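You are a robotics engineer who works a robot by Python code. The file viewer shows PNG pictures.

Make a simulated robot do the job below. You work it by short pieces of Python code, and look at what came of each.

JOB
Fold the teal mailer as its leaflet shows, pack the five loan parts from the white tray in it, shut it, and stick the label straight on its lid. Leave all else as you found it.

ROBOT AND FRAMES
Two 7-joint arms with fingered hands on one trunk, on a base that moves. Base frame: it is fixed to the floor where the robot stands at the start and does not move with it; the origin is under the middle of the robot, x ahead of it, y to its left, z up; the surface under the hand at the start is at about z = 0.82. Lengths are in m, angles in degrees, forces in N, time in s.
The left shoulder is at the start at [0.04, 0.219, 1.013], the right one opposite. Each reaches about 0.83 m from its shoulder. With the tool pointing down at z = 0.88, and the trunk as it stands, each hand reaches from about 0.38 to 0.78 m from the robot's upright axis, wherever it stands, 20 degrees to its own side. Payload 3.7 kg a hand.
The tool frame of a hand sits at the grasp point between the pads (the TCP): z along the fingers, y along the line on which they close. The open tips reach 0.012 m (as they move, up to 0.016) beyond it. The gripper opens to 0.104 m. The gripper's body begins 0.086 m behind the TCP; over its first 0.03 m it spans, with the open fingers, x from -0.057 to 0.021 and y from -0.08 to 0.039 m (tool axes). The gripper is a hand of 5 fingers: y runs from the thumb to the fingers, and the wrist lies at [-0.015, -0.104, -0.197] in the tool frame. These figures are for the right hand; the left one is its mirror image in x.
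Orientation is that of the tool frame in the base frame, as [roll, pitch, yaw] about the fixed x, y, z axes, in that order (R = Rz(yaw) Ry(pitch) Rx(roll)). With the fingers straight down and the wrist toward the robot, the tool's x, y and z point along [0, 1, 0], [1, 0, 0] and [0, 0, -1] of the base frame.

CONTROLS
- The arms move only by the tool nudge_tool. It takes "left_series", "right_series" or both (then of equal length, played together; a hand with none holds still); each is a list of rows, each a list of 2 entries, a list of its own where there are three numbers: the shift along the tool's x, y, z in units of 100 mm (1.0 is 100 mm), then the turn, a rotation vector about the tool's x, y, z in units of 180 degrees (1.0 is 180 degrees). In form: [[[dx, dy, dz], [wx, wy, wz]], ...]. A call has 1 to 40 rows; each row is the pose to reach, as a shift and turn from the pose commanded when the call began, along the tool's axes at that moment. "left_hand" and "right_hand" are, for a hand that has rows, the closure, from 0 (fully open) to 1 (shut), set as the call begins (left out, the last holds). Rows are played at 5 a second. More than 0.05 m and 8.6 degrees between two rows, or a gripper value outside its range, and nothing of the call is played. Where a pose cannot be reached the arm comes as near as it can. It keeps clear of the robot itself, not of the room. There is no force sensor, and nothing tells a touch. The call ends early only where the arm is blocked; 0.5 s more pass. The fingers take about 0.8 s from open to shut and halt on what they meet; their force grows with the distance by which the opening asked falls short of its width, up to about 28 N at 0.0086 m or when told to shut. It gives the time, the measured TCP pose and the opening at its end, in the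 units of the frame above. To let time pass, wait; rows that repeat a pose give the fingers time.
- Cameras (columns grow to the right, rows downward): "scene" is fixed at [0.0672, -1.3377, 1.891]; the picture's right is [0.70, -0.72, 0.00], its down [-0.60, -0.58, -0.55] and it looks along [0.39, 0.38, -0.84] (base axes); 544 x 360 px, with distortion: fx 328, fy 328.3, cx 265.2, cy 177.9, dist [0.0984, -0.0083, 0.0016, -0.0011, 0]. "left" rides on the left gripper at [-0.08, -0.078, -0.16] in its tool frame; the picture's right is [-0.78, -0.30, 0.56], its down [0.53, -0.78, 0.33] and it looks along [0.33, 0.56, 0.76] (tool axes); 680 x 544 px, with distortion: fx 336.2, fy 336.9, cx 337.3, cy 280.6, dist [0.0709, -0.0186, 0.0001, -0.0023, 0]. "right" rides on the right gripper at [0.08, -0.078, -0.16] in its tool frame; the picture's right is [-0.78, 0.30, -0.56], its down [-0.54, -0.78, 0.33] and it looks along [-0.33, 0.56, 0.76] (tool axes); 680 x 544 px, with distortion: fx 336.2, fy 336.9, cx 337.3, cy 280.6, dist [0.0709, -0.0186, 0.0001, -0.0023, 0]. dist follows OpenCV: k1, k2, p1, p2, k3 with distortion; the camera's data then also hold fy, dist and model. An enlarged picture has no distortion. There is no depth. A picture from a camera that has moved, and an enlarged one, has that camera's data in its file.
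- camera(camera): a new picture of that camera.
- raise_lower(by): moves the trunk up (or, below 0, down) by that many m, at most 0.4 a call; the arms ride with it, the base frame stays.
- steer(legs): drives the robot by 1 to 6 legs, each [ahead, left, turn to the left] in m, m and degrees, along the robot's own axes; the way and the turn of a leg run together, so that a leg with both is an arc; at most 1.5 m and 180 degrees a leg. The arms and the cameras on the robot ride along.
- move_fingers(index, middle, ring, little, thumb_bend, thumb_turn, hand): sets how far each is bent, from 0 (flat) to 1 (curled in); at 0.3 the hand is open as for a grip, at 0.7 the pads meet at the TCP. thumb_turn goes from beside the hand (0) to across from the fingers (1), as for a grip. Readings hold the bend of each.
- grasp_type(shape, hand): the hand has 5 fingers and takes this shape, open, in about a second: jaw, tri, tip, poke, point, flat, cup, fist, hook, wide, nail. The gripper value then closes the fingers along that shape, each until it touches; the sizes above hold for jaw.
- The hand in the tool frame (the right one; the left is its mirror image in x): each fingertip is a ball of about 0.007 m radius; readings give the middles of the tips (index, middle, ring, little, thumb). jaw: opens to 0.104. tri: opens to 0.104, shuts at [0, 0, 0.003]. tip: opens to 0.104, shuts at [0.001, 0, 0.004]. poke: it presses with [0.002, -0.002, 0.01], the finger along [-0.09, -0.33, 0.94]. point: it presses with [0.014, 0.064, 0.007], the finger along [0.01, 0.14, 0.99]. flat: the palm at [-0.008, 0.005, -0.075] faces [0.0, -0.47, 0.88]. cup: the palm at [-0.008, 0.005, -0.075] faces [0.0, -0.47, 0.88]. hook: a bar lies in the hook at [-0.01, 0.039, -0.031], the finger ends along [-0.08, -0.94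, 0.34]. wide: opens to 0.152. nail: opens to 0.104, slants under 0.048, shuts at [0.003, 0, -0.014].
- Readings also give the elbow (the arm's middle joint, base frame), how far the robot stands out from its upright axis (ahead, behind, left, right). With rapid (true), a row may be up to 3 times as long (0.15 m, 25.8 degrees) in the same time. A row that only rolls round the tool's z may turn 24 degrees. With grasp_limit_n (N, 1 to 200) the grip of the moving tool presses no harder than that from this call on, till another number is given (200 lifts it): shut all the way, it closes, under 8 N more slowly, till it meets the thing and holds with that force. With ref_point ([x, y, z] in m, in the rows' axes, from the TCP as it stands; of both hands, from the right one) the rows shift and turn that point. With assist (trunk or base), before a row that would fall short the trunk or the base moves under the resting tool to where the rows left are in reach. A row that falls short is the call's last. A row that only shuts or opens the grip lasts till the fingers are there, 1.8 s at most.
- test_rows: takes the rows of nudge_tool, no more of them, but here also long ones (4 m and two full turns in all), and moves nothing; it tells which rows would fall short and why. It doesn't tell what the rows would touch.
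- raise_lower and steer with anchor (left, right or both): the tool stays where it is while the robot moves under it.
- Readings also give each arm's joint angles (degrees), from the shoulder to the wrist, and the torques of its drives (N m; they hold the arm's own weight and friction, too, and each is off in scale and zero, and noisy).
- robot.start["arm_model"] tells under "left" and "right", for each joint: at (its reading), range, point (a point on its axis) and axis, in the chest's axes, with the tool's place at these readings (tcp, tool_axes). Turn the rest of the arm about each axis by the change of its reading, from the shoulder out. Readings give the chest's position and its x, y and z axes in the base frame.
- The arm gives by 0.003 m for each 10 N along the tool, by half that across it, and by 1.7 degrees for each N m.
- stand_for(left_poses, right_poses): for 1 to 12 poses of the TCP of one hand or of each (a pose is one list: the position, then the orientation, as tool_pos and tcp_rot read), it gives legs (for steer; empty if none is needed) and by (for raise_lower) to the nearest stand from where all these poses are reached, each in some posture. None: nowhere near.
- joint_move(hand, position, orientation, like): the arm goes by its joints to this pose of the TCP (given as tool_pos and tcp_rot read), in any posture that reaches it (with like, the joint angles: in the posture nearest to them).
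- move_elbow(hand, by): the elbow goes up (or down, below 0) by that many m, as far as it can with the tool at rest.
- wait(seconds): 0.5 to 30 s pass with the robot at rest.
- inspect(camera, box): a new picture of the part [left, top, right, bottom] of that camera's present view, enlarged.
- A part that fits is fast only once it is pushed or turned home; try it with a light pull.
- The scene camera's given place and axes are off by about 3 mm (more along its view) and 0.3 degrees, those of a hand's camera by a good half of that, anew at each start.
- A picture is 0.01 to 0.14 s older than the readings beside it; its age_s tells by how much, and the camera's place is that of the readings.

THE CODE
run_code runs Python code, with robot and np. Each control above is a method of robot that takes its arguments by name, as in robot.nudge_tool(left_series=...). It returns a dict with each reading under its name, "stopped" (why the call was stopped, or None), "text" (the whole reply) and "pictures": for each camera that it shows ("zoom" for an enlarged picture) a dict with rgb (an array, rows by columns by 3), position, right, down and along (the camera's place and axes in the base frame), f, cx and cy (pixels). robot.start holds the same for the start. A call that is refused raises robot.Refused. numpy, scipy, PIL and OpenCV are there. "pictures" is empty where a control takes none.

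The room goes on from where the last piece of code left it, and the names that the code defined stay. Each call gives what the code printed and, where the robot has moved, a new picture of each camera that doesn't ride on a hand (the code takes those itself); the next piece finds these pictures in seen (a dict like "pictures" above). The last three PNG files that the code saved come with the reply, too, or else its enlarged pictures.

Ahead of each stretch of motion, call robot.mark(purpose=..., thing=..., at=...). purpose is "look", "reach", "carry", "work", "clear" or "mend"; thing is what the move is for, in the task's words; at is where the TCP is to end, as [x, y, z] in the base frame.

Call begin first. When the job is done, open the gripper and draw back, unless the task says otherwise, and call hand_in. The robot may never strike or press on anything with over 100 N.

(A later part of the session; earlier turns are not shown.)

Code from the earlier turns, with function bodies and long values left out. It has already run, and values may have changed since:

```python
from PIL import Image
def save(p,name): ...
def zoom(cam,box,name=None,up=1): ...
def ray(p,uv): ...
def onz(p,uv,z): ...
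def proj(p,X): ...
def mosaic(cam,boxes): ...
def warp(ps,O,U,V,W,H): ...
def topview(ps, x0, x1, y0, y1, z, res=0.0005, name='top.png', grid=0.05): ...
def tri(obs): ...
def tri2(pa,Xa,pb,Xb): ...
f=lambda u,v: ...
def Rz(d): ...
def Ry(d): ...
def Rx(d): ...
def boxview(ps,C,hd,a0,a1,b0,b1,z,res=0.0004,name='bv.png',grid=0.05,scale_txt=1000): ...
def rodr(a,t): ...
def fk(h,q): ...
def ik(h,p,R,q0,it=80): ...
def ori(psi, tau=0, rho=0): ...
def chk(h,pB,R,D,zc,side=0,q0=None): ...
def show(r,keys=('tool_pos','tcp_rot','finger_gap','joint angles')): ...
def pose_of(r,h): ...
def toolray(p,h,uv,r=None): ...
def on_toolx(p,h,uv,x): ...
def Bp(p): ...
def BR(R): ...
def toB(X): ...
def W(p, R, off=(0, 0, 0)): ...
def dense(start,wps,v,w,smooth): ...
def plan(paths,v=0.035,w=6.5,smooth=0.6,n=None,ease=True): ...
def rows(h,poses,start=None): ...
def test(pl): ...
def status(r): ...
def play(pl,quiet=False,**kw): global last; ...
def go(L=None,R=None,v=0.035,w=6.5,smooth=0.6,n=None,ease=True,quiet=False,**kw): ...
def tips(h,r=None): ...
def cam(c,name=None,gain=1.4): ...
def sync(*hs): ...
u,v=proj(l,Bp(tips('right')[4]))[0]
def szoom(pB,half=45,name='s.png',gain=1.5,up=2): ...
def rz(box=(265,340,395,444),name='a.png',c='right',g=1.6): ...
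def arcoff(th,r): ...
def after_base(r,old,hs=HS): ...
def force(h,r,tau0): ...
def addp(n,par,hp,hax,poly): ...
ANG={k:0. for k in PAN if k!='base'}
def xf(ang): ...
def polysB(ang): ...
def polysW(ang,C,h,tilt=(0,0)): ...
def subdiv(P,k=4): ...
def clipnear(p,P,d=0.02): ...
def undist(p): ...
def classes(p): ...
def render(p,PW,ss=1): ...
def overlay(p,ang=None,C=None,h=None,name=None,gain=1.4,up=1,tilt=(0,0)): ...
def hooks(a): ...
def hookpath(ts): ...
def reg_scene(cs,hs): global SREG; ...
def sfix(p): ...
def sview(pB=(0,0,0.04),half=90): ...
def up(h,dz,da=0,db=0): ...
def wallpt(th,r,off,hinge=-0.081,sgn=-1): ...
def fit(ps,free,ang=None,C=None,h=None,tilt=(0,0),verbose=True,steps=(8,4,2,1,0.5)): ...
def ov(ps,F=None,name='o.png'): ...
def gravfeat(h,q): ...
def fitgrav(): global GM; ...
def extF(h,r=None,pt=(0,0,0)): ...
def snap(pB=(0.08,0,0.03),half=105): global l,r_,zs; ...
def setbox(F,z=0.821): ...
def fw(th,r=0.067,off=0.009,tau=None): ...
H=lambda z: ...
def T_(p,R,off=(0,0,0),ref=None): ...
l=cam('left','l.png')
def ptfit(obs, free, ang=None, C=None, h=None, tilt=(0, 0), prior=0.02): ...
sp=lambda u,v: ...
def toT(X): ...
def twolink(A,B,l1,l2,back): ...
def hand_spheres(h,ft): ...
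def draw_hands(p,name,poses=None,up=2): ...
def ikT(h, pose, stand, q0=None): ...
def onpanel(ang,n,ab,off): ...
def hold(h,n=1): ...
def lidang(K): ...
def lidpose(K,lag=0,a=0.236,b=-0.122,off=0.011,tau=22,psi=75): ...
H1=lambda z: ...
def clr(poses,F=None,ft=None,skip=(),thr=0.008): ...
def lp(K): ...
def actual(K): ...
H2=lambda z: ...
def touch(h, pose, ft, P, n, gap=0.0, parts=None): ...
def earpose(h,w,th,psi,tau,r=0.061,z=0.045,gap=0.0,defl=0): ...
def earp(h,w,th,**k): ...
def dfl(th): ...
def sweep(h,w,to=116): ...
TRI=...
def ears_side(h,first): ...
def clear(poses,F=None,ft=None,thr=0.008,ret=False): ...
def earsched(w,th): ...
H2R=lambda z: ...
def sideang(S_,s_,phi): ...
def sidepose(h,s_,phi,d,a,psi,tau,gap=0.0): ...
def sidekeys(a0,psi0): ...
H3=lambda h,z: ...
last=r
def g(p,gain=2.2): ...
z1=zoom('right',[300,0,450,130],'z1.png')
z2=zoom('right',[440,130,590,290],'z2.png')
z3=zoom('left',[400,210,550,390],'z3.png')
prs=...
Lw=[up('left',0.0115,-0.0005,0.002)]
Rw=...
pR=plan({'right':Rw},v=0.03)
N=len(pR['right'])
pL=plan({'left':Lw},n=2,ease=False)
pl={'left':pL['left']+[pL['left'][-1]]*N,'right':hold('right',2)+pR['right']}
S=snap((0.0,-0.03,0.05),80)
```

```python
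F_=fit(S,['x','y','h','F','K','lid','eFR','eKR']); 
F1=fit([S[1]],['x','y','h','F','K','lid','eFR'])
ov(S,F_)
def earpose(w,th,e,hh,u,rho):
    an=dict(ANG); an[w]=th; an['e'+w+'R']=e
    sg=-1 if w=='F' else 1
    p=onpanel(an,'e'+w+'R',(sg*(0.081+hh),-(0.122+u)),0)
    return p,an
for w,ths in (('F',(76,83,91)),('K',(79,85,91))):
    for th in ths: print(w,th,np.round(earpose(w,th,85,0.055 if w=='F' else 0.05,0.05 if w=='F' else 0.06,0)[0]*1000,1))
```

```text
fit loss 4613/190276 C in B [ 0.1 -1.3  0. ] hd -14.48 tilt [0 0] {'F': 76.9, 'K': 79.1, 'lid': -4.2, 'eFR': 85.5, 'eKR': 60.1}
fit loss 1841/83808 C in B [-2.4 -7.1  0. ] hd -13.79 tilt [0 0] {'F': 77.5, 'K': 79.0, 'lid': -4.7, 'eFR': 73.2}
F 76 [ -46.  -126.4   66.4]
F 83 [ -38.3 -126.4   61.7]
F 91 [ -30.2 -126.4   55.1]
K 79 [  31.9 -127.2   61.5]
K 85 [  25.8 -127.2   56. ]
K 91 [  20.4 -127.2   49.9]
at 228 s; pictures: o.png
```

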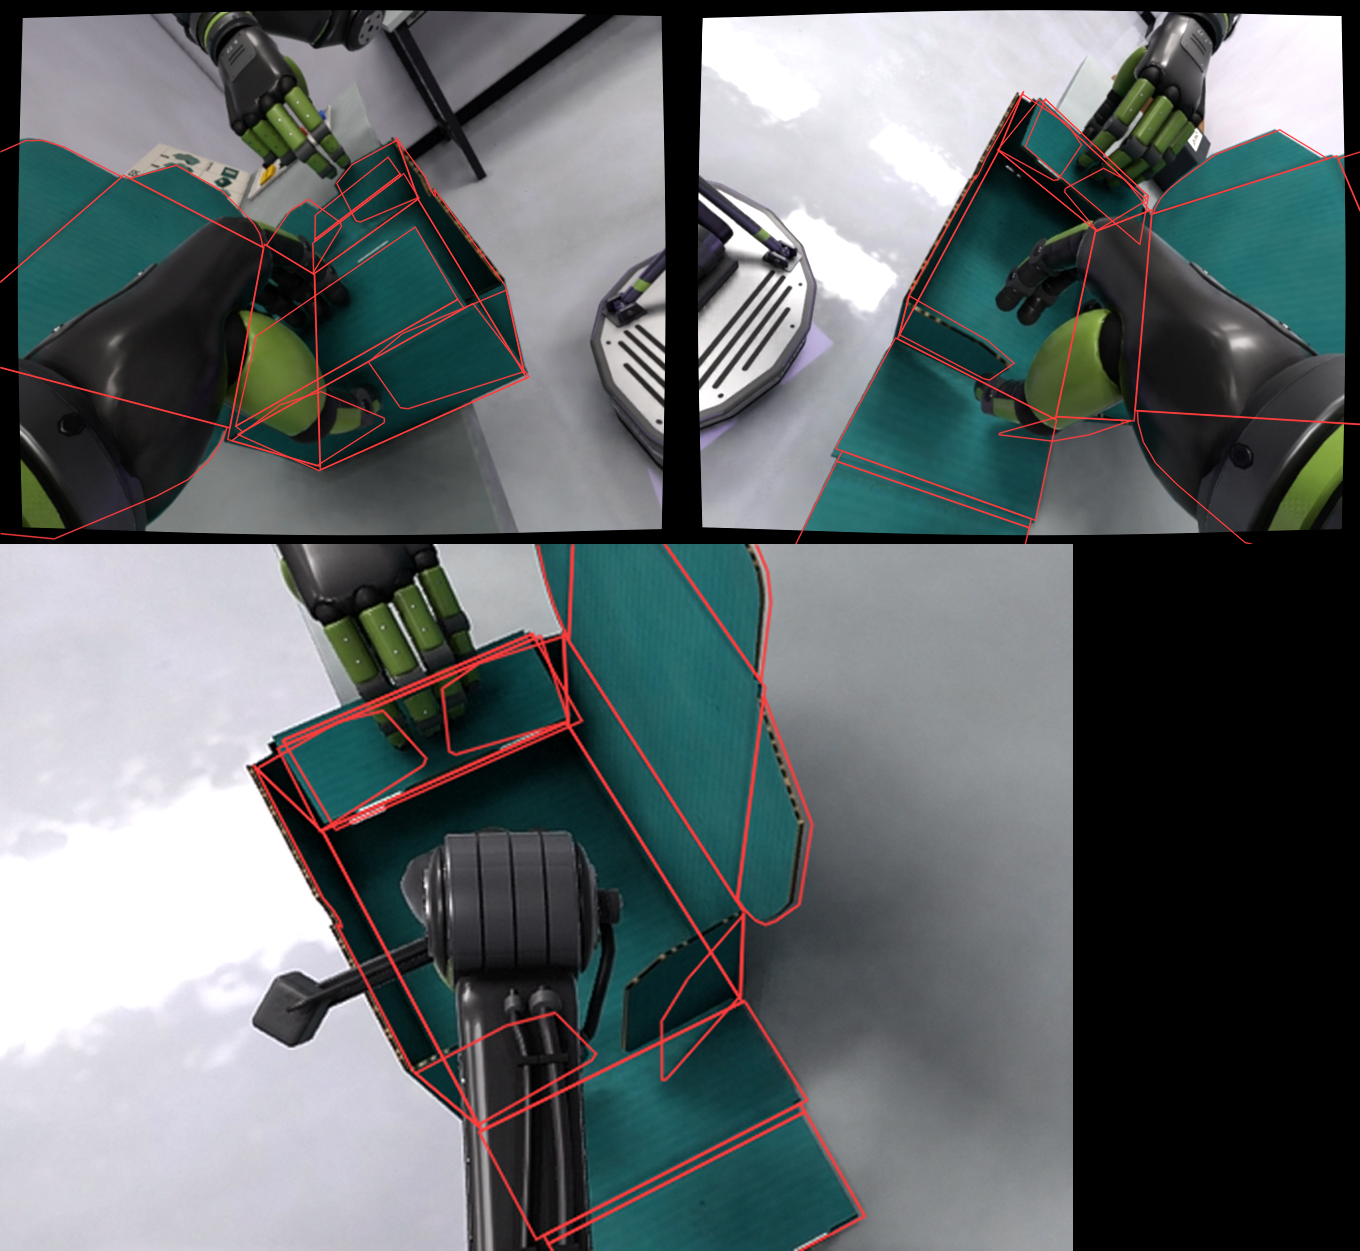

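```python
ANG.update(F=77,K=79,eFR=85,eKR=83)
TP=(0,0,0.004); db=np.array([-0.001,-0.0035,0])
def EP(w,th,hh,u,rho): return W(earpose(w,th,85,hh,u,0)[0]+db,ori(86 if w=='F' else 93,0,rho),TP)
a0=EP('F',77,0.055,0.05,-12)
pl=plan({'right':[a0]},v=0.02); print(test(pl)[:60])
arc=[EP('F',t,0.055,0.05,-12+(t-77)) for t in (81,85,89,92)]
robot.mark(purpose='mend',thing='front wall of the teal mailer, by its right ear',at=list(map(float,arc[-1][0])))
r=play(pl,right_hand=0.72)
r=play({'right':hold('right',1)},right_hand=1.0); print(np.round(tips('right')*1000))
r=play({'right':arc}); print(extF('left'),extF('right'))
S=snap((0.0,-0.03,0.05),80); an=dict(ANG);an['F']=90;F_=fit(S,['x','y','h','F','K','lid'],ang=an); ov(S,F_)
```

```text
every row is in reach
right fingertips at the last pose, as 
t=228.9 
  l B [-12.7 107.4  85.7] err [0.3 0.5 1. ] 0.5deg gap 0.0501 q [ 31  45 -23 102 105 -81 -59] elb z 0.9638
  r B [ -47.9 -132.6   70.6] err [-1.2 -2.8  0.9] 0.6deg gap 0.0286 q [ 41  42 -46 128  66 -76 -22] elb z 0.9708
t=230.4 
  l B [-12.7 107.5  85.5] err [0.4 0.6 0.8] 0.6deg gap 0.0498 q [ 31  45 -23 102 105 -81 -59] elb z 0.9638
  r B [ -44.9 -131.4   70.3] err [ 1.7 -1.6  0.6] 0.7deg gap 0.0 q [ 41  41 -46 128  66 -76 -22] elb z 0.9714
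[[ -54. -125.   65.]
 [ -38. -126.   69.]
 [ -33. -139.  131.]
 [ -24. -141.  140.]
 [ -46. -138.   68.]]
t=232.4 
  l B [-12.5 107.5  85.4] err [0.6 0.7 0.7] 0.5deg gap 0.0502 q [ 31  46 -23 102 105 -81 -59] elb z 0.9638
  r B [ -29.2 -130.5   59. ] err [ 0.9 -0.6  0.8] 0.6deg gap 0.0 q [ 44  37 -46 113  80 -81 -26] elb z 0.9732
[ 1.2 -0.2 -4.1] [ 0.1  0.5 -1.2]
fit loss 4453/199178 C in B [-1.2 -0.4  0. ] hd -13.50 tilt [0 0] {'F': 88.2, 'K': 78.7, 'lid': -3.8}
at 232 s; pictures: scene, o.png
```

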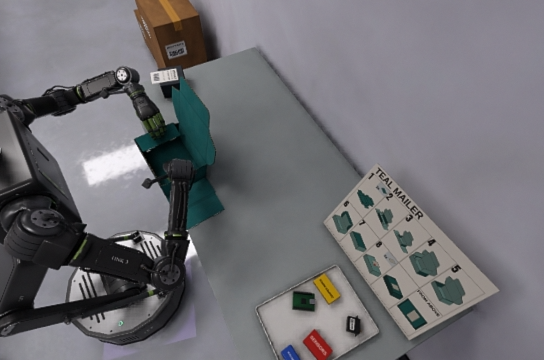

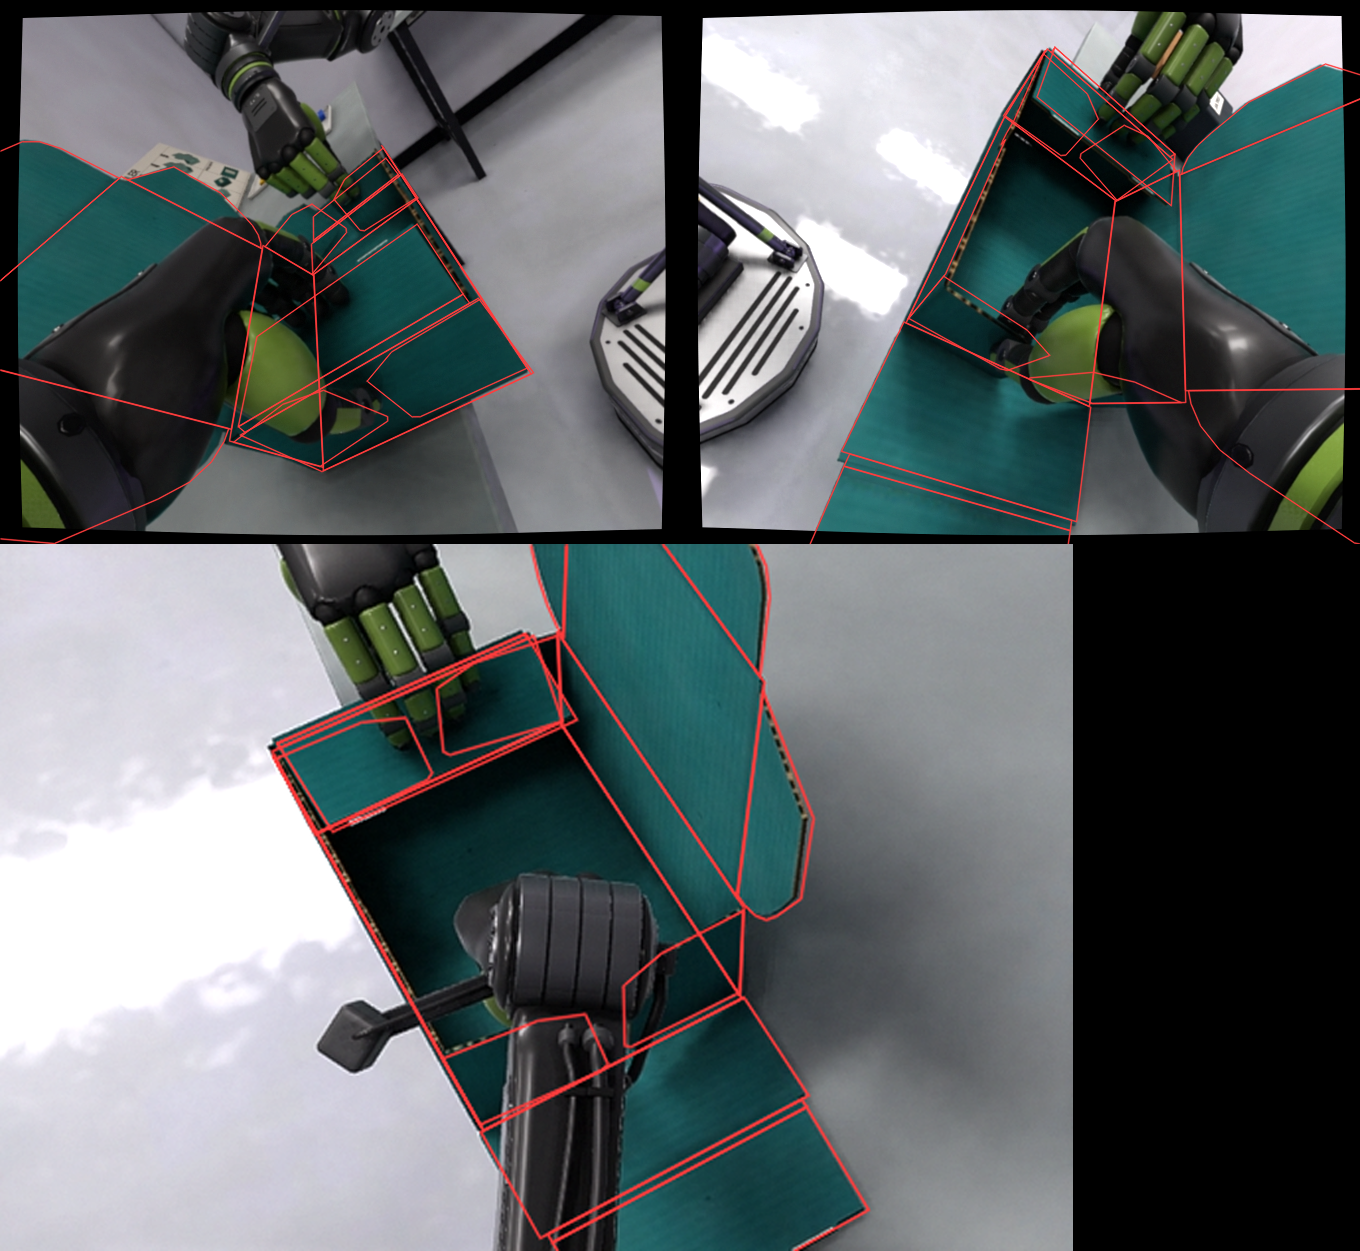

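```python
k0=EP('K',79,0.05,0.06,0)
r=play({'right':[EP('F',93,0.055,0.05,3)]*2},right_hand=0.72)
pl=plan({'right':[k0]},v=0.025); print(test(pl)[:60]); 
robot.mark(purpose='mend',thing='back wall of the teal mailer, by its right ear',at=list(map(float,k0[0])))
print(clr({'right':k0},skip=('eKR',)))
r=play(pl)
S=snap((0.0,-0.03,0.05),80); an=dict(ANG);an['F']=85;F_=fit(S,['x','y','h','F','K','lid'],ang=an); ov(S,F_)
```

```text
t=234.0 
  l B [-12.5 107.4  85.5] err [0.5 0.5 0.8] 0.5deg gap 0.0504 q [ 31  45 -23 102 105 -81 -59] elb z 0.9638
  r B [ -28.4 -130.3   58.9] err [ 0.8 -0.4  1.6] 0.6deg gap 0.0291 q [ 44  37 -46 113  80 -81 -26] elb z 0.9711
every row is in reach
right fingertips at the last pose, as 

t=235.2 
  l B [-12.1 107.5  85.4] err [1.  0.7 0.7] 0.5deg gap 0.0506 q [ 31  46 -23 102 105 -81 -59] elb z 0.9619
  r B [  31.2 -130.5   66.8] err [0.3 0.2 1.3] 0.4deg gap 0.0291 q [ 51  31 -47  98  84 -84 -41] elb z 0.9879
fit loss 3964/232700 C in B [-1.   0.1  0. ] hd -13.88 tilt [0 0] {'F': 87.4, 'K': 79.1, 'lid': -3.9}
at 235 s; pictures: scene, o.png
```

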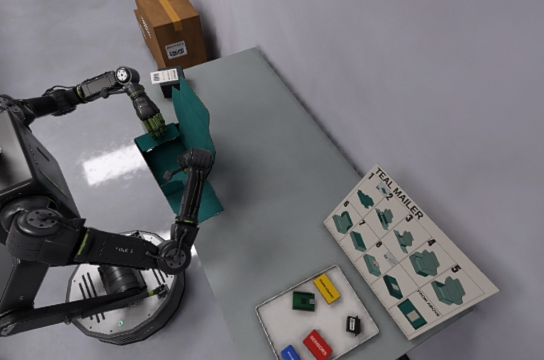

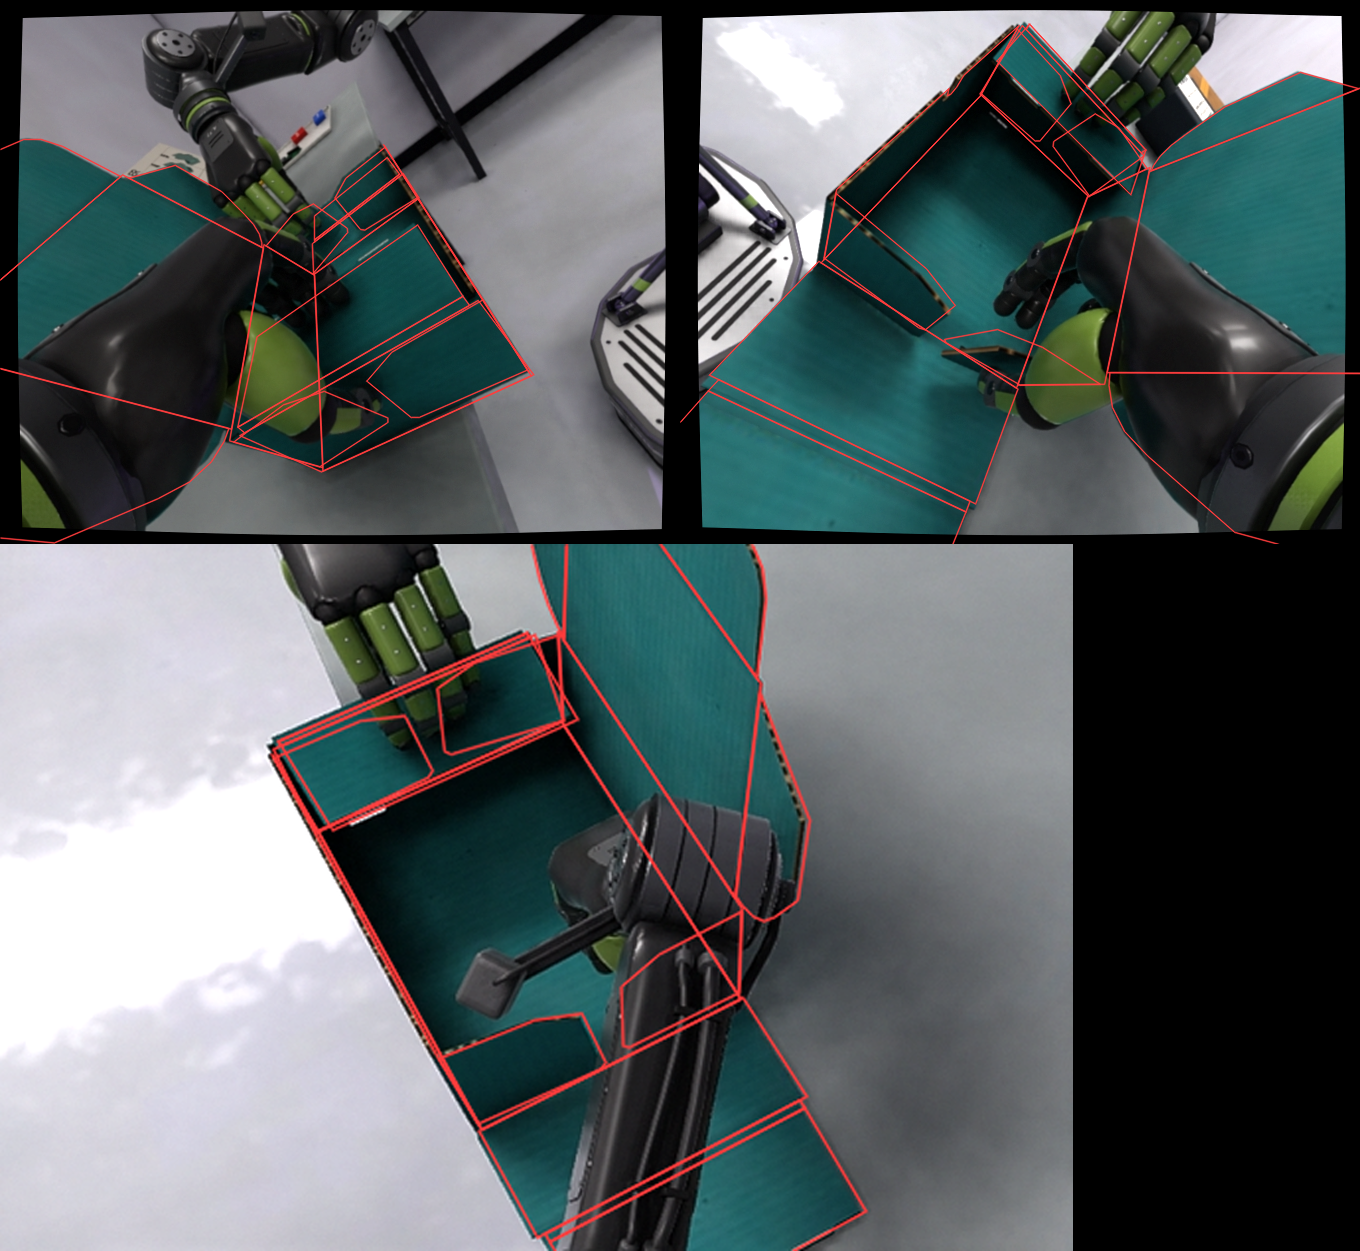

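```python
ANG.update(F=87)
arc=[EP('K',t,0.05,0.06,-(t-79)) for t in (82,86,89,92)]
robot.mark(purpose='mend',thing='back wall of the teal mailer, by its right ear',at=list(map(float,arc[-1][0])))
r=play({'right':hold('right',1)},right_hand=1.0); print(np.round(tips('right')*1000))
r=play({'right':arc}); print(extF('left'),extF('right'))
S=snap((0.0,0.0,0.05),80); an=dict(ANG);an['K']=89;F_=fit(S,['x','y','h','F','K','lid'],ang=an); ov(S,F_)
```

```text
t=236.7 
  l B [-12.4 107.6  85.5] err [0.7 0.7 0.8] 0.7deg gap 0.05 q [ 31  46 -23 102 105 -81 -59] elb z 0.9619
  r B [  32.1 -131.3   65.9] err [ 1.2 -0.5  0.4] 0.3deg gap 0.0 q [ 51  32 -46  98  84 -84 -41] elb z 0.9879
[[  23. -126.   62.]
 [  39. -124.   63.]
 [  57. -137.  123.]
 [  68. -137.  128.]
 [  33. -137.   62.]]
t=238.0 
  l B [-12.6 107.5  85.6] err [0.5 0.6 0.9] 0.7deg gap 0.05 q [ 31  45 -23 102 105 -81 -59] elb z 0.963
  r B [  18.  -129.6   54.1] err [0.4 1.2 1.3] 0.4deg gap 0.0 q [ 45  37 -47 111  73 -75 -41] elb z 0.9704
[ 2.  -0.5 -5.1] [ 0.8 -0.3 -0.3]
fit loss 4307/234751 C in B [-1.5 -1.1  0. ] hd -13.72 tilt [0 0] {'F': 88.0, 'K': 87.8, 'lid': -0.5}
at 238 s; pictures: scene, o.png
```

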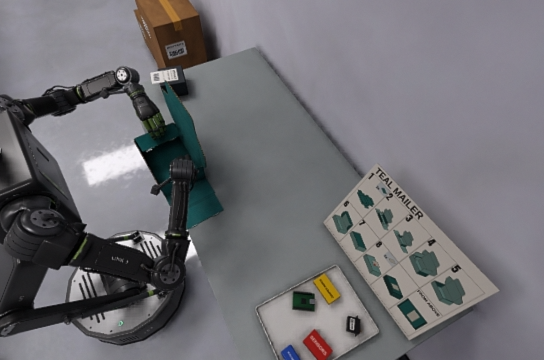

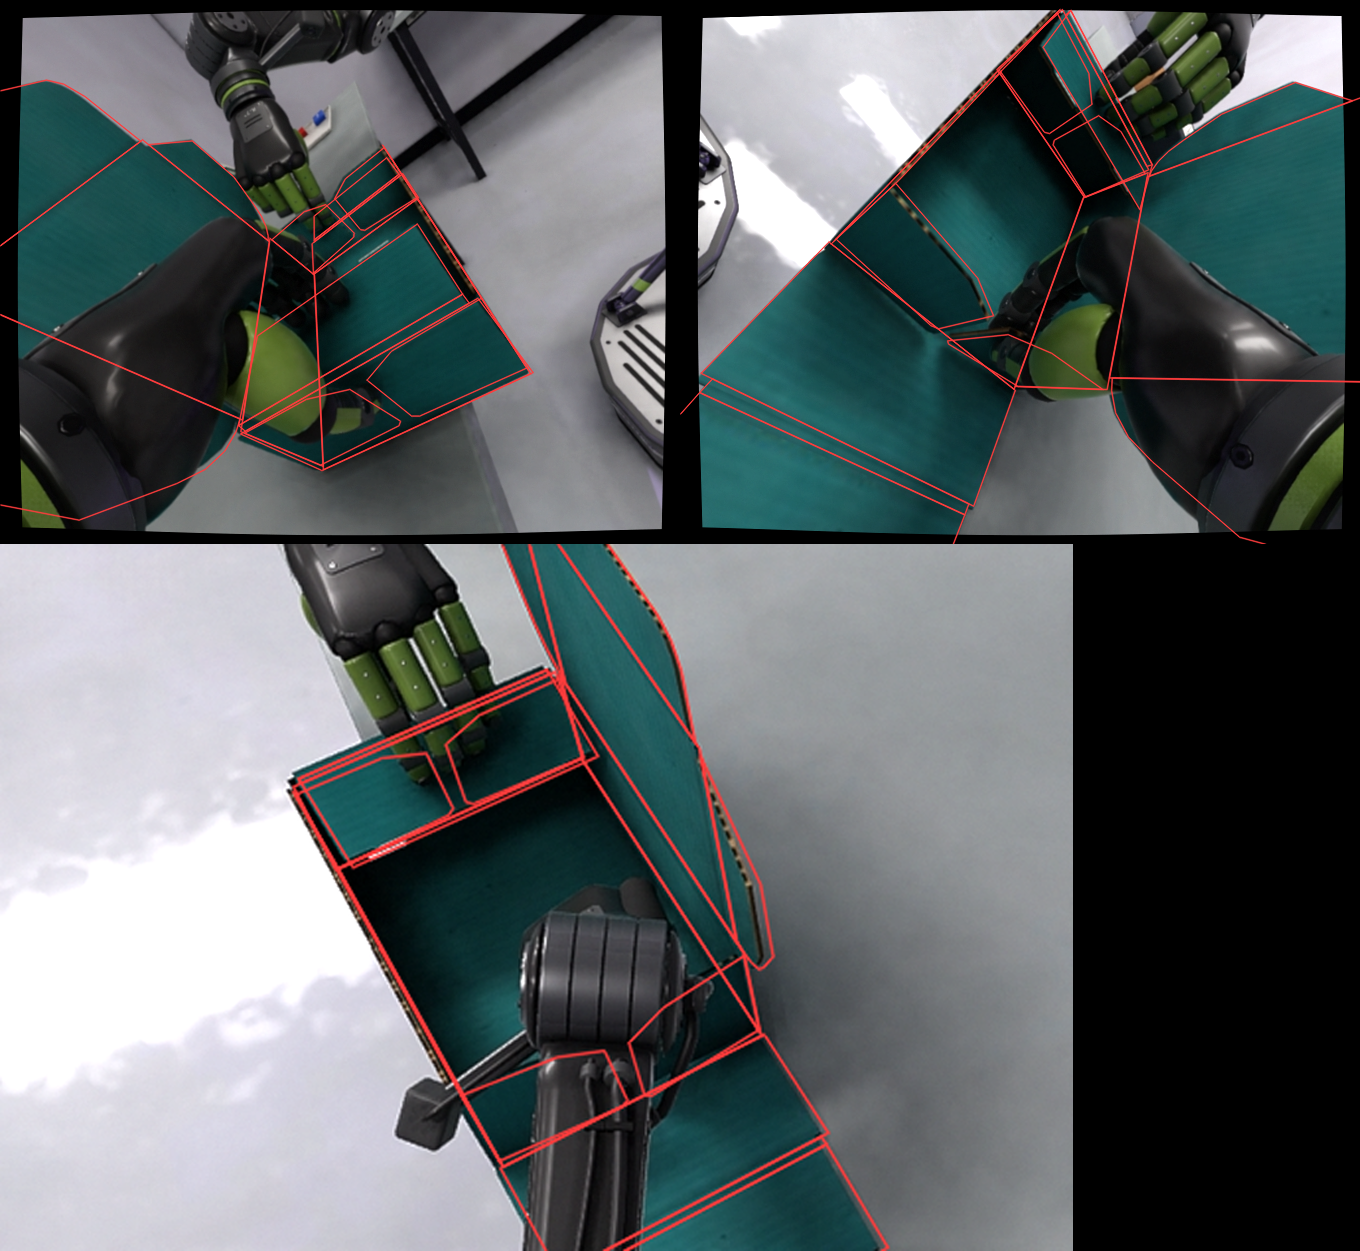

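```python
ANG.update(F=88,K=88,lid=-1)
ftL=np.array(last['left_fingertips']); print(ftL); fm=ftL[:2].mean(0)
def LP(b,z,tau,a=-0.010,off=None): return W((a,b,z),ori(-90,tau),fm if off is None else off)
w1=[LP(0.074,0.074,14),LP(0.072,0.056,9)]
pl=plan({'left':w1},v=0.012); print(len(pl['left']),test(pl)[:60])
for p in pl['left']: print(np.round(toB(p[0]+ftL@p[1].T)[[0,1,4]]*1000).tolist(),clr({'left':p},skip=('iL','rL')))
pend=W((-0.010,0.1215,0.034),ori(-90,5)); print(test(plan({'left':w1+[pend]}))[:60])
```

```text
[[-0.0061  0.0313  0.0039]
 [ 0.0107  0.0318  0.0042]
 [ 0.0271  0.0328  0.0008]
 [ 0.0428  0.0342 -0.0118]
 [-0.0004 -0.0323  0.0029]]
4 every row is in reach
left fingertips at the last pose, as n
[[-19.0, 75.0, 85.0], [-2.0, 75.0, 85.0], [-13.0, 136.0, 67.0]] l.thumb/eFL:5 l.thumb/sL:3
[[-18.0, 74.0, 73.0], [-2.0, 74.0, 73.0], [-13.0, 136.0, 59.0]] l.thumb/eFL:5 l.thumb/sL:3
[[-18.0, 73.0, 61.0], [-2.0, 72.0, 61.0], [-13.0, 136.0, 51.0]] l.thumb/eFL:5 l.thumb/sL:2
[[-18.0, 72.0, 56.0], [-2.0, 72.0, 56.0], [-13.0, 135.0, 47.0]] l.thumb/eFL:4 l.thumb/sL:2
every row is in reach
left fingertips at the last pose, as n
at 238 s; pictures: scene
```

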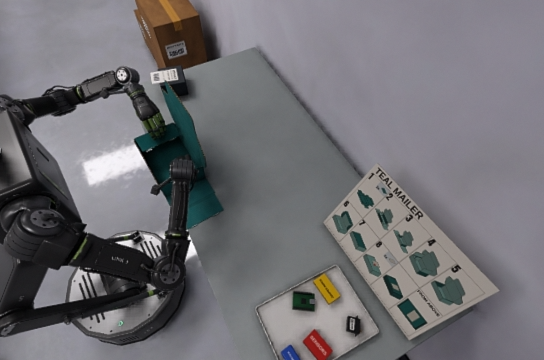

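```python
robot.mark(purpose='work',thing='left inner wall of the teal mailer',at=list(map(float,pend[0])))
r=play({'left':pl['left'][:2]}); f=extF('left'); print(f)
if np.linalg.norm(f)<12:
    r=play({'left':pl['left'][2:]}); print(extF('left'),extF('right'))
S=snap((0.0,0.06,0.05),60); an=dict(ANG);an.update(rL=80,iL=46);F_=fit(S,['x','y','h','sL','rL','iL'],ang=an); ov(S,F_)
```

```text
t=238.9 
  l B [-10.2 107.9  70.3] err [2.2 2.4 0.9] 0.4deg gap 0.0504 q [ 33  45 -27 103  99 -82 -56] elb z 0.9678
  r B [  18.4 -130.    54.1] err [0.8 0.8 1.3] 0.4deg gap 0.0 q [ 45  37 -47 111  73 -75 -41] elb z 0.9704
[ 0.8 -1.8 -7. ]
t=239.7 
  l B [-10.5 104.5  57.5] err [1.8 0.7 2.4] 0.6deg gap 0.0504 q [ 34  45 -30 104  95 -82 -54] elb z 0.9679
  r B [  16.6 -130.1   54.9] err [-1.   0.6  2.1] 0.4deg gap 0.0 q [ 45  37 -47 111  73 -75 -41] elb z 0.9704
[ 0.6  1.  -5.3] [ 0.4 -0.1 -0.2]
fit loss 3671/244284 C in B [-2.  -1.9  0. ] hd -13.67 tilt [0 0] {'sL': 86.9, 'rL': 83.2, 'iL': 38.6}
at 240 s; pictures: scene, o.png
```

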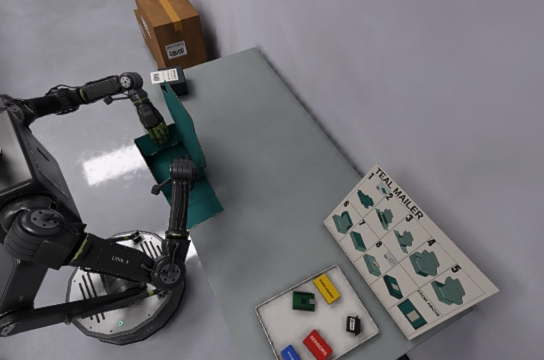

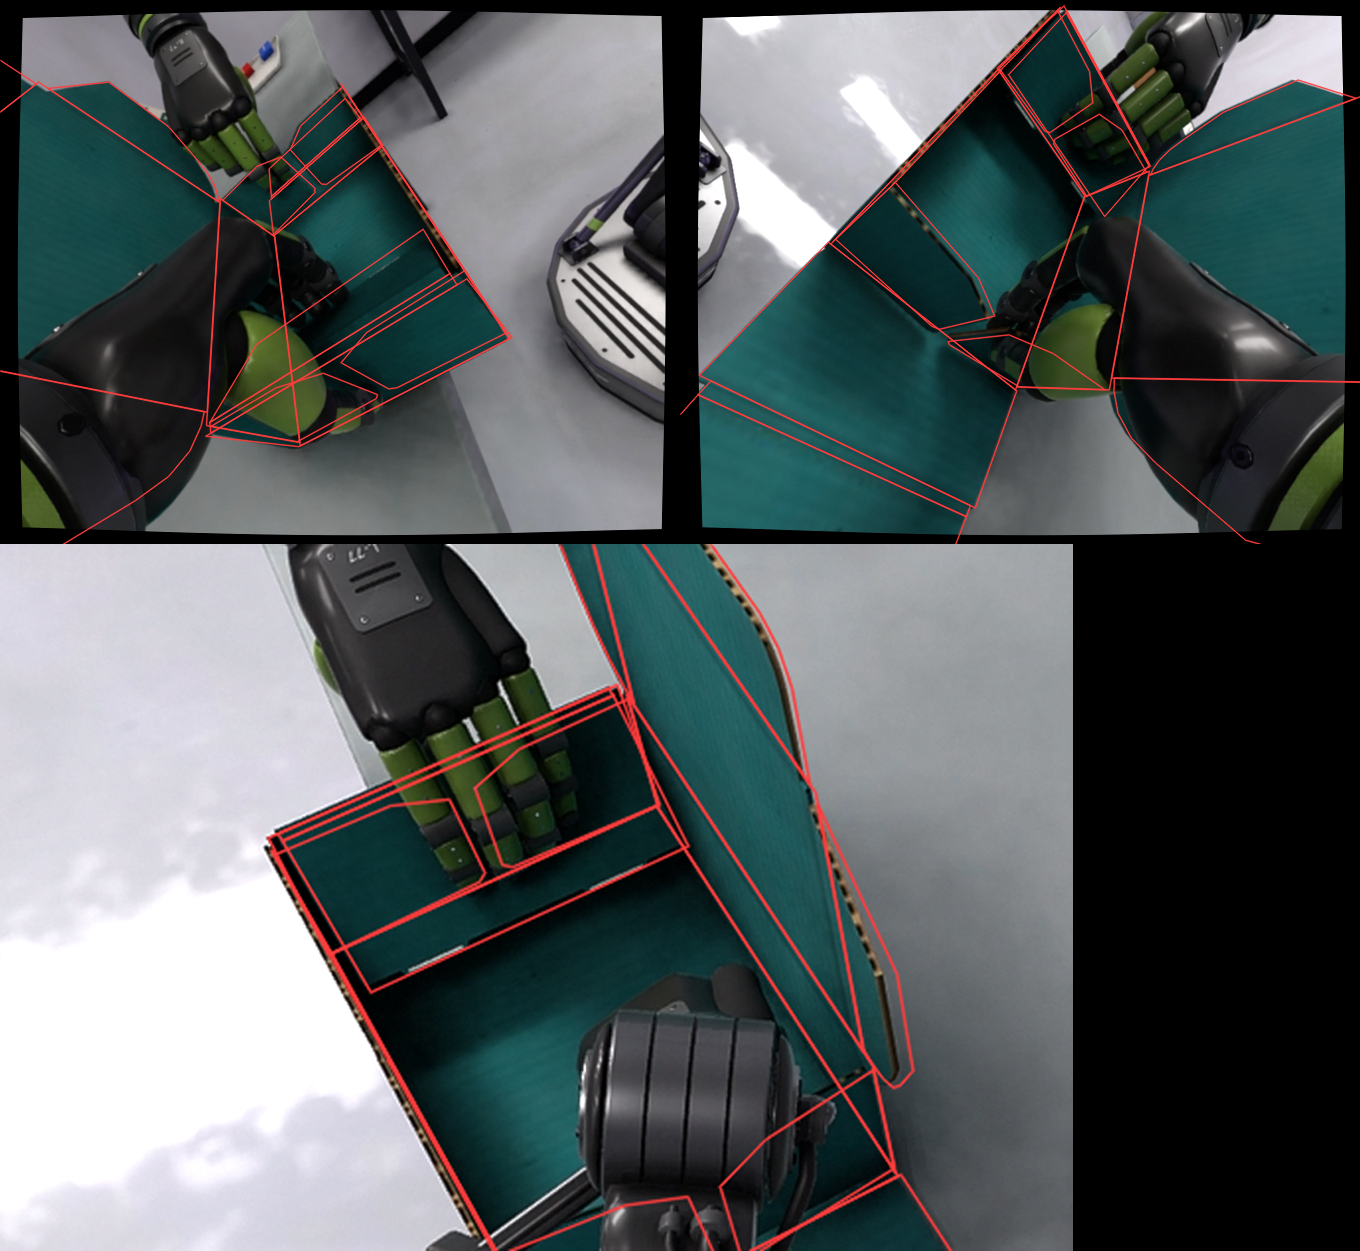

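```python
p2=W((-0.010,0.1135,0.040),ori(-90,6))
r=go(L=[p2],n=3,ease=False,left_hand=0.76); print(extF('left'),np.round(tips('left')*1000).tolist())
if np.linalg.norm(extF('left'))<14:
    r=go(L=[W((-0.010,0.121,0.034),ori(-90,4))],n=3,ease=False,left_hand=1.0); print(extF('left'),np.round(tips('left')*1000).tolist())
S=snap((0.0,0.09,0.04),50); an=dict(ANG);an.update(rL=90,iL=85,sL=90);F_=fit(S,['x','y','h','sL','iL'],ang=an); ov(S,F_)
Image.fromarray(np.clip((np.asarray(S[2]['rgb'])/255.)**0.6*255,0,255).astype('uint8')).save('z1.png')
```

```text
t=240.8 
  l B [ -8.3 113.4  41.1] err [ 1.7 -0.1  1.1] 0.6deg gap 0.0345 q [ 35  45 -32 103  92 -83 -55] elb z 0.9679
  r B [  16.7 -130.    54.8] err [-1.   0.7  2. ] 0.4deg gap 0.0 q [ 45  37 -47 111  73 -75 -41] elb z 0.9704
[ 1.8  1.  -4.3] [[-15.0, 88.0, 40.0], [3.0, 87.0, 40.0], [18.0, 90.0, 44.0], [35.0, 91.0, 56.0], [-8.0, 134.0, 37.0]]
t=242.2 
  l B [ -8.8 121.3  35.2] err [1.2 0.3 1.2] 0.7deg gap 0.0242 q [ 35  45 -32 103  91 -83 -55] elb z 0.9732
  r B [  16.7 -130.1   54.8] err [-0.9  0.7  2. ] 0.5deg gap 0.0 q [ 45  37 -47 111  73 -75 -41] elb z 0.9704
[ 0.1  0.9 -5.4] [[-14.0, 103.0, 33.0], [2.0, 103.0, 34.0], [17.0, 101.0, 36.0], [33.0, 106.0, 48.0], [-9.0, 132.0, 35.0]]
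fit loss 4423/254744 C in B [-2.  -0.6  0. ] hd -13.87 tilt [0 0] {'sL': 120.5, 'iL': 95.7}
at 243 s; pictures: scene, o.png, z1.png
```

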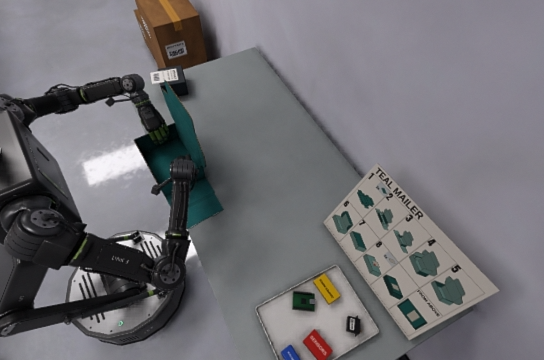

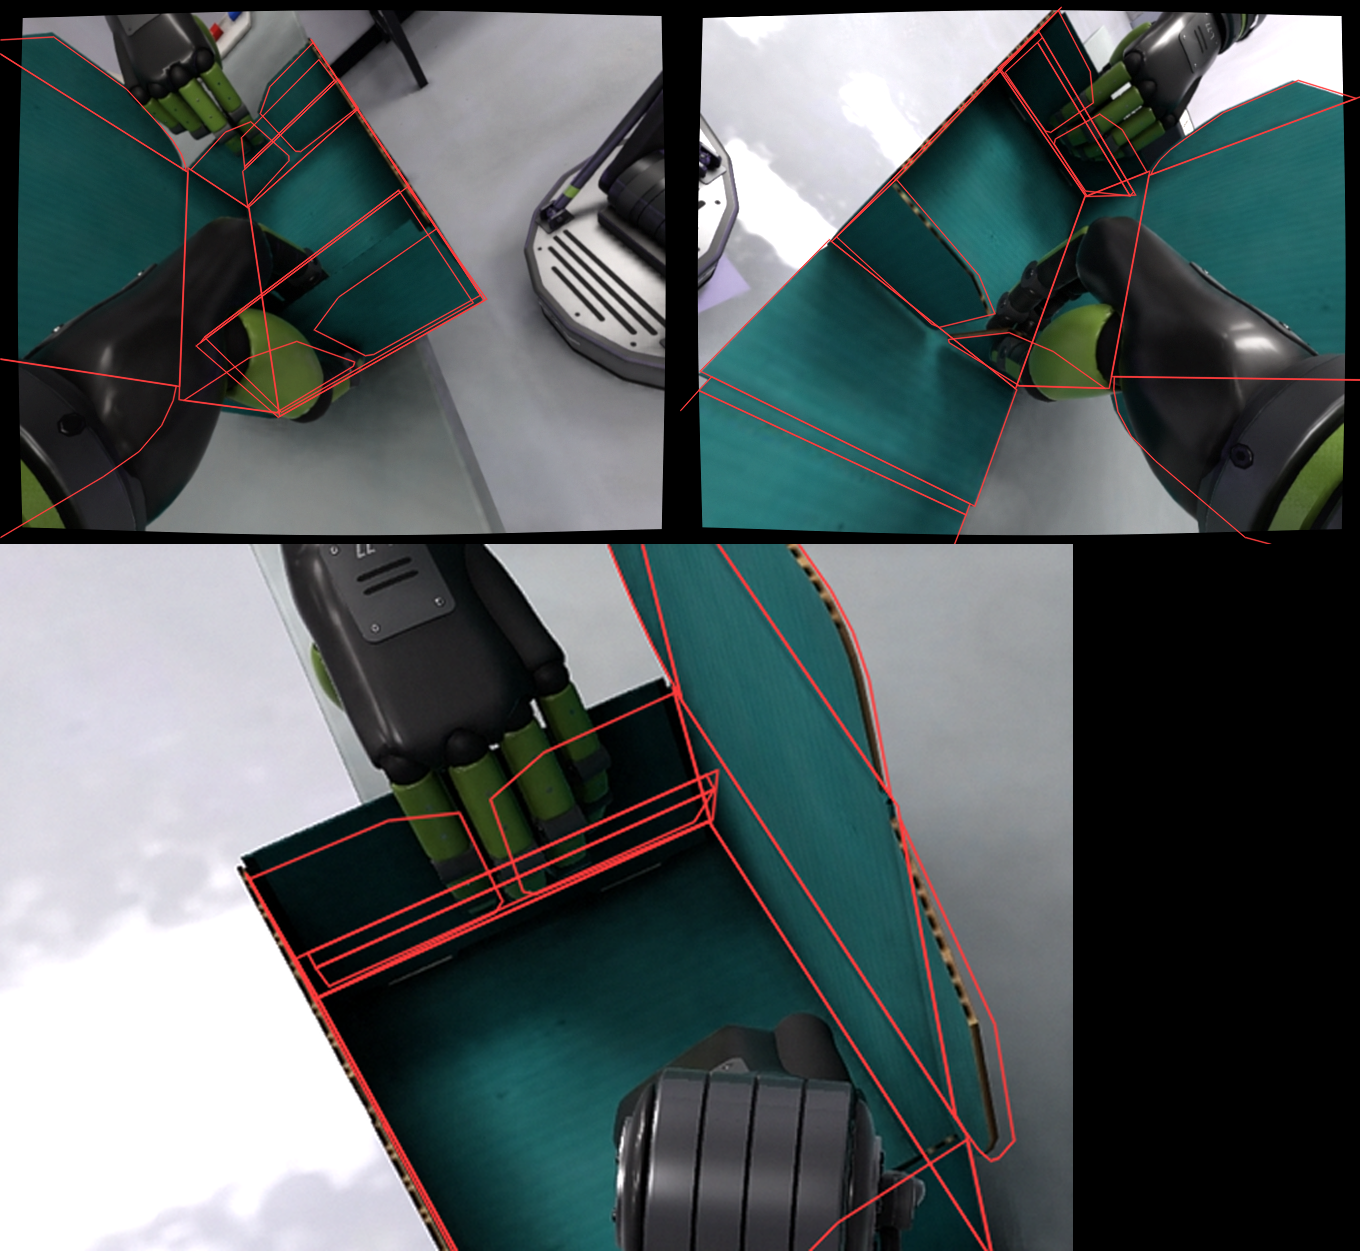

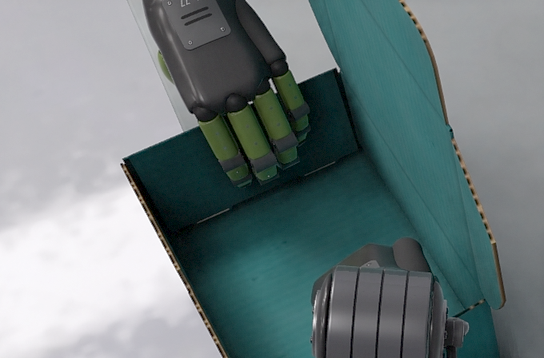

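```python
r=robot.camera(camera='right'); print(r['clock'],r['left_finger_gap'],r['left_bend']); print(np.round(tips('left',r)*1000).tolist(), extF('left',r), extF('right',r))
print(r['text'][:1500])
g=lambda z,n,e=0.5: Image.fromarray(np.clip((np.asarray(z['rgb'])/255.)**e*255,0,255).astype('uint8')).save(n)
u,v=proj(r['pictures']['right'],Bp((0,0.11,0.03)))[0]; z1=zoom('right',[u-85,v-90,u+85,v+60]); g(z1,'z1.png',0.45)
z2=sview((0,0.105,0.02),30); g(z2,'z2.png',0.45)
u,v=proj(l,Bp((-0.07,0.12,0.06)))[0]; z3=zoom('left',[u-70,v-60,u+70,v+90]); g(z3,'z3.png',0.5)
```

```text
Traceback (most recent call last):
  File "code97", line 1, in <module>
    r=robot.camera(camera='right'); print(r['clock'],r['left_finger_gap'],r['left_bend']); print(np.round(tips('left',r)*1000).tolist(), extF('left',r), extF('right',r))
                                          ~^^^^^^^^^
KeyError: 'clock'
at 243 s; pictures: none, as the robot has not moved
```

```python
print(r.keys()); print(last['left_bend'],last['left_finger_gap'],last['clock'])
g=lambda z,n,e=0.5: Image.fromarray(np.clip((np.asarray(z['rgb'])/255.)**e*255,0,255).astype('uint8')).save(n)
u,v=proj(r['pictures']['right'],Bp((0,0.11,0.03)))[0]; z1=zoom('right',[u-85,max(0,v-90),u+85,v+60]); g(z1,'z1.png',0.45)
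z2=sview((0,0.105,0.02),30); g(z2,'z2.png',0.45)
u,v=proj(l,Bp((-0.07,0.12,0.06)))[0]; z3=zoom('left',[u-70,v-60,u+70,v+90]); g(z3,'z3.png',0.5)
```

```text
dict_keys(['stopped', 'text', 'taken', 'pictures'])
[0.63, 0.62, 0.6, 0.64, 0.63, 1.0] 0.0242 242.2
at 243 s; pictures: z1.png, z2.png, z3.png
```

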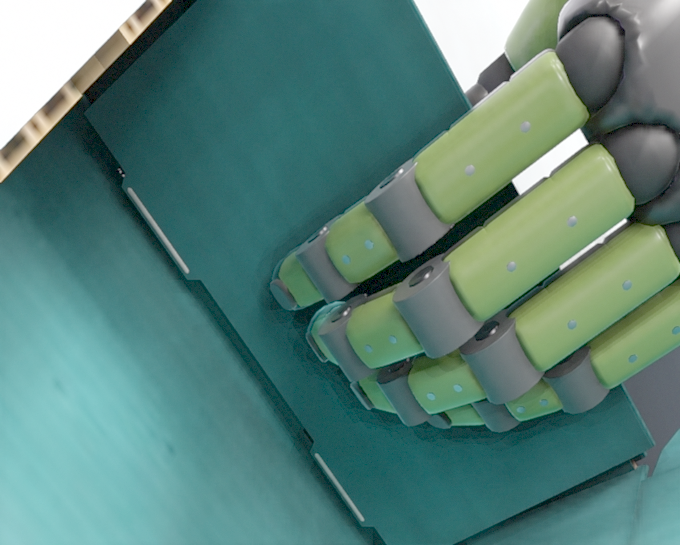

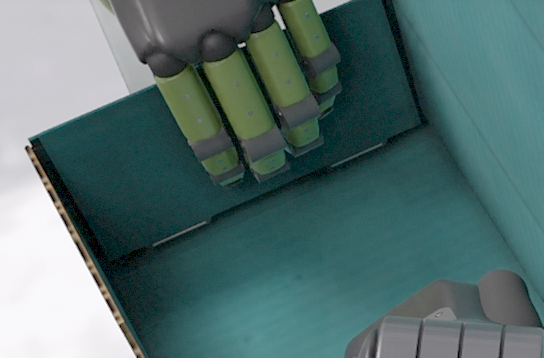

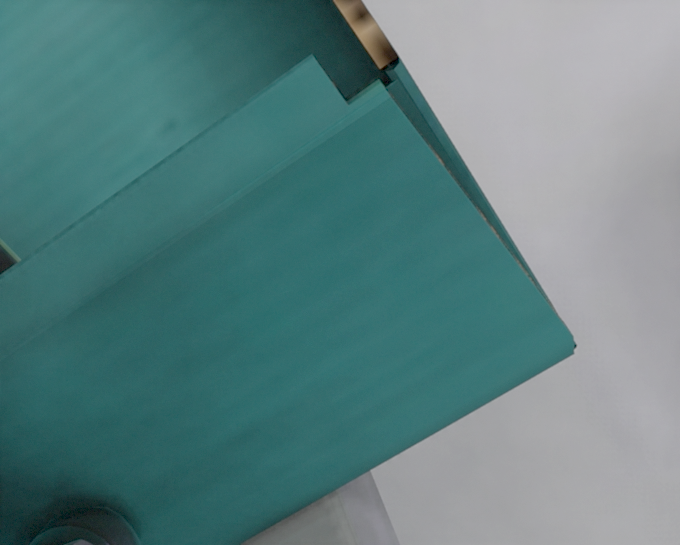

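```python
r=robot.wait(seconds=0.5); last=r; status(r); print(r['left_bend'],np.round(tips('left',r)*1000).tolist(), extF('left',r), extF('right',r))
ZB={}
def tabs(p,ab): return None
# tab ends in right zoom and scene zoom
for nm,a,b in (('front tab front end',(128,189),(153,246)),('front tab rear end',(187,273),(206,222)),('rear tab front',(316,455),(331,166)),('rear tab rear',(362,520),(384,144))):
    X,e=tri([(z1,a),(z2,b)]); print(nm,np.round(toB(X)*1000,1),np.round(e,4), 'on z=4:',np.round(toB(onz(z1,a,0.825)[0])*1000,1),np.round(toB(onz(z2,b,0.825)[0])*1000,1))
```

```text
t=243.2 
  l B [ -8.1 122.3  35.3] err [1.9 1.3 1.3] 0.7deg gap 0.0189 q [ 35  45 -32 103  91 -83 -55] elb z 0.9732
  r B [  16.7 -129.8   54.9] err [-0.9  1.   2.1] 0.4deg gap 0.0 q [ 45  37 -47 111  73 -75 -41] elb z 0.9704
[0.64, 0.64, 0.64, 0.66, 0.64, 1.0] [[-14.0, 107.0, 33.0], [2.0, 106.0, 34.0], [19.0, 106.0, 38.0], [35.0, 109.0, 49.0], [-8.0, 130.0, 35.0]] [ 0.7 -1.6 -6.2] [ 0.3 -0.  -0.6]
front tab front end [-57.3 119.5  -4.7] [0.0003 0.0003] on z=4: [-58.5 104.6   4. ] [-58.  111.9   4. ]
front tab rear end [-31.5 118.8  -4. ] [0.0006 0.0006] on z=4: [-33.5 104.8   4. ] [-32.5 111.9   4. ]
rear tab front [ 29.9 114.6  -0.4] [0.0013 0.0013] on z=4: [ 27.8 105.6   4. ] [ 28.4 111.7   4. ]
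rear tab rear [ 55.3 113.9  -0.2] [0.0006 0.0006] on z=4: [ 52.3 105.9   4. ] [ 54.3 110.6   4. ]
at 243 s; pictures: scene
```

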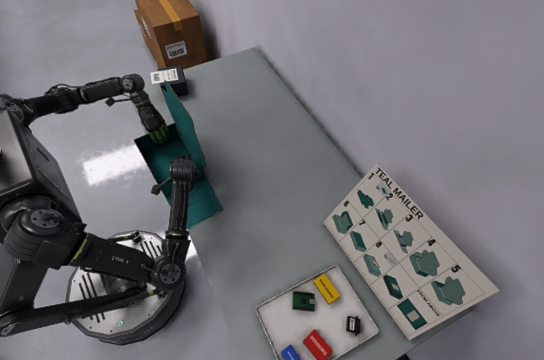

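```python
r_=cam('right'); u,v=proj(r_,Bp((0,0.11,0.03)))[0]; z1=zoom('right',[u-85,max(0,v-90),u+85,v+60]); g(z1,'z1.png',0.45)
z2=sview((0,0.105,0.02),30); g(z2,'z2.png',0.45)
l=cam('left'); u,v=proj(l,Bp((-0.07,0.12,0.06)))[0]; z3=zoom('left',[u-70,v-60,u+70,v+90]); g(z3,'z3.png',0.5)
```

```text
at 244 s; pictures: z1.png, z2.png, z3.png
```

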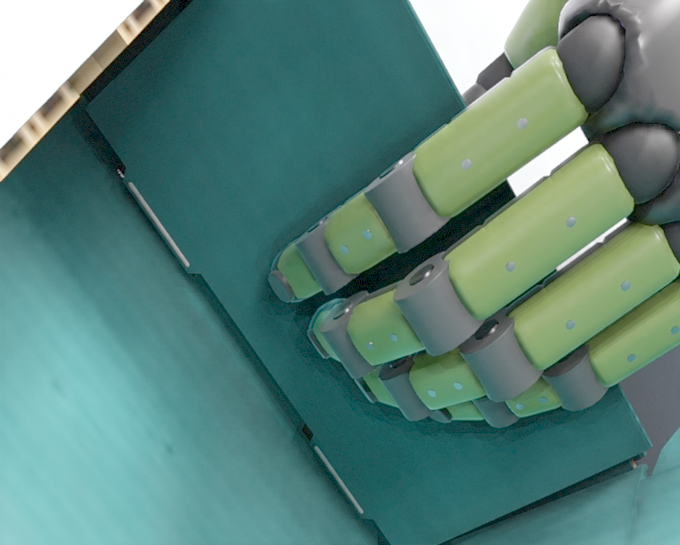

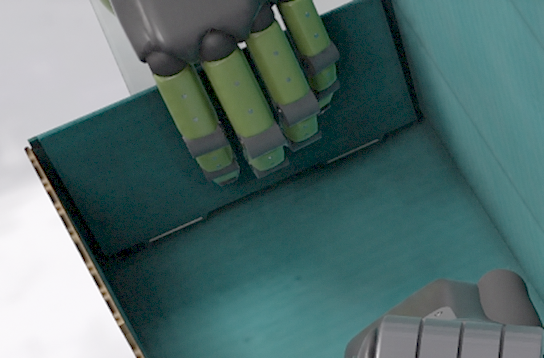

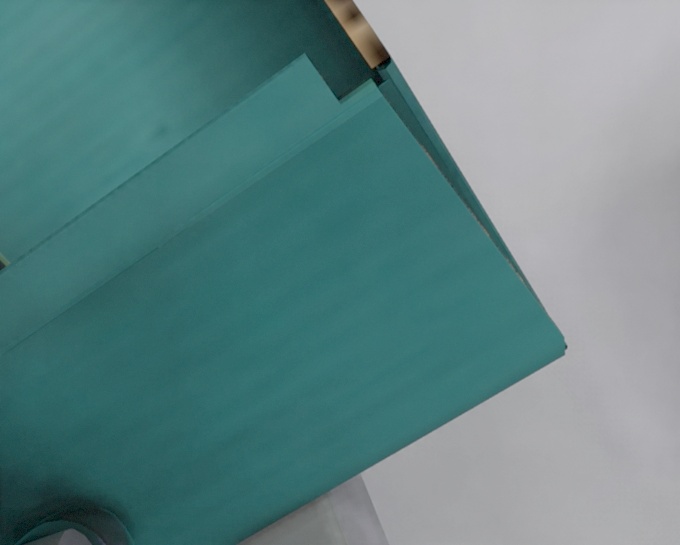

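```python
bx=[u-85,0,0,0]
def zat(c,p,pB,half,name,e=0.45,asp=0.8):
    u,v=proj(p,Bp(pB))[0]; z=zoom(c,[u-half,v-half*asp,u+half,v+half*asp]); g(z,name,e); return z
za=zat('right',r_,(-0.045,0.117,0.004),35,'z1.png',0.35)
zb=zat('right',r_,(0.043,0.117,0.004),35,'z2.png',0.35)
zc=zoom('scene',[395,235,480,315],'z3.png',up=1.5)
```

```text
at 244 s; pictures: z1.png, z2.png, z3.png
```

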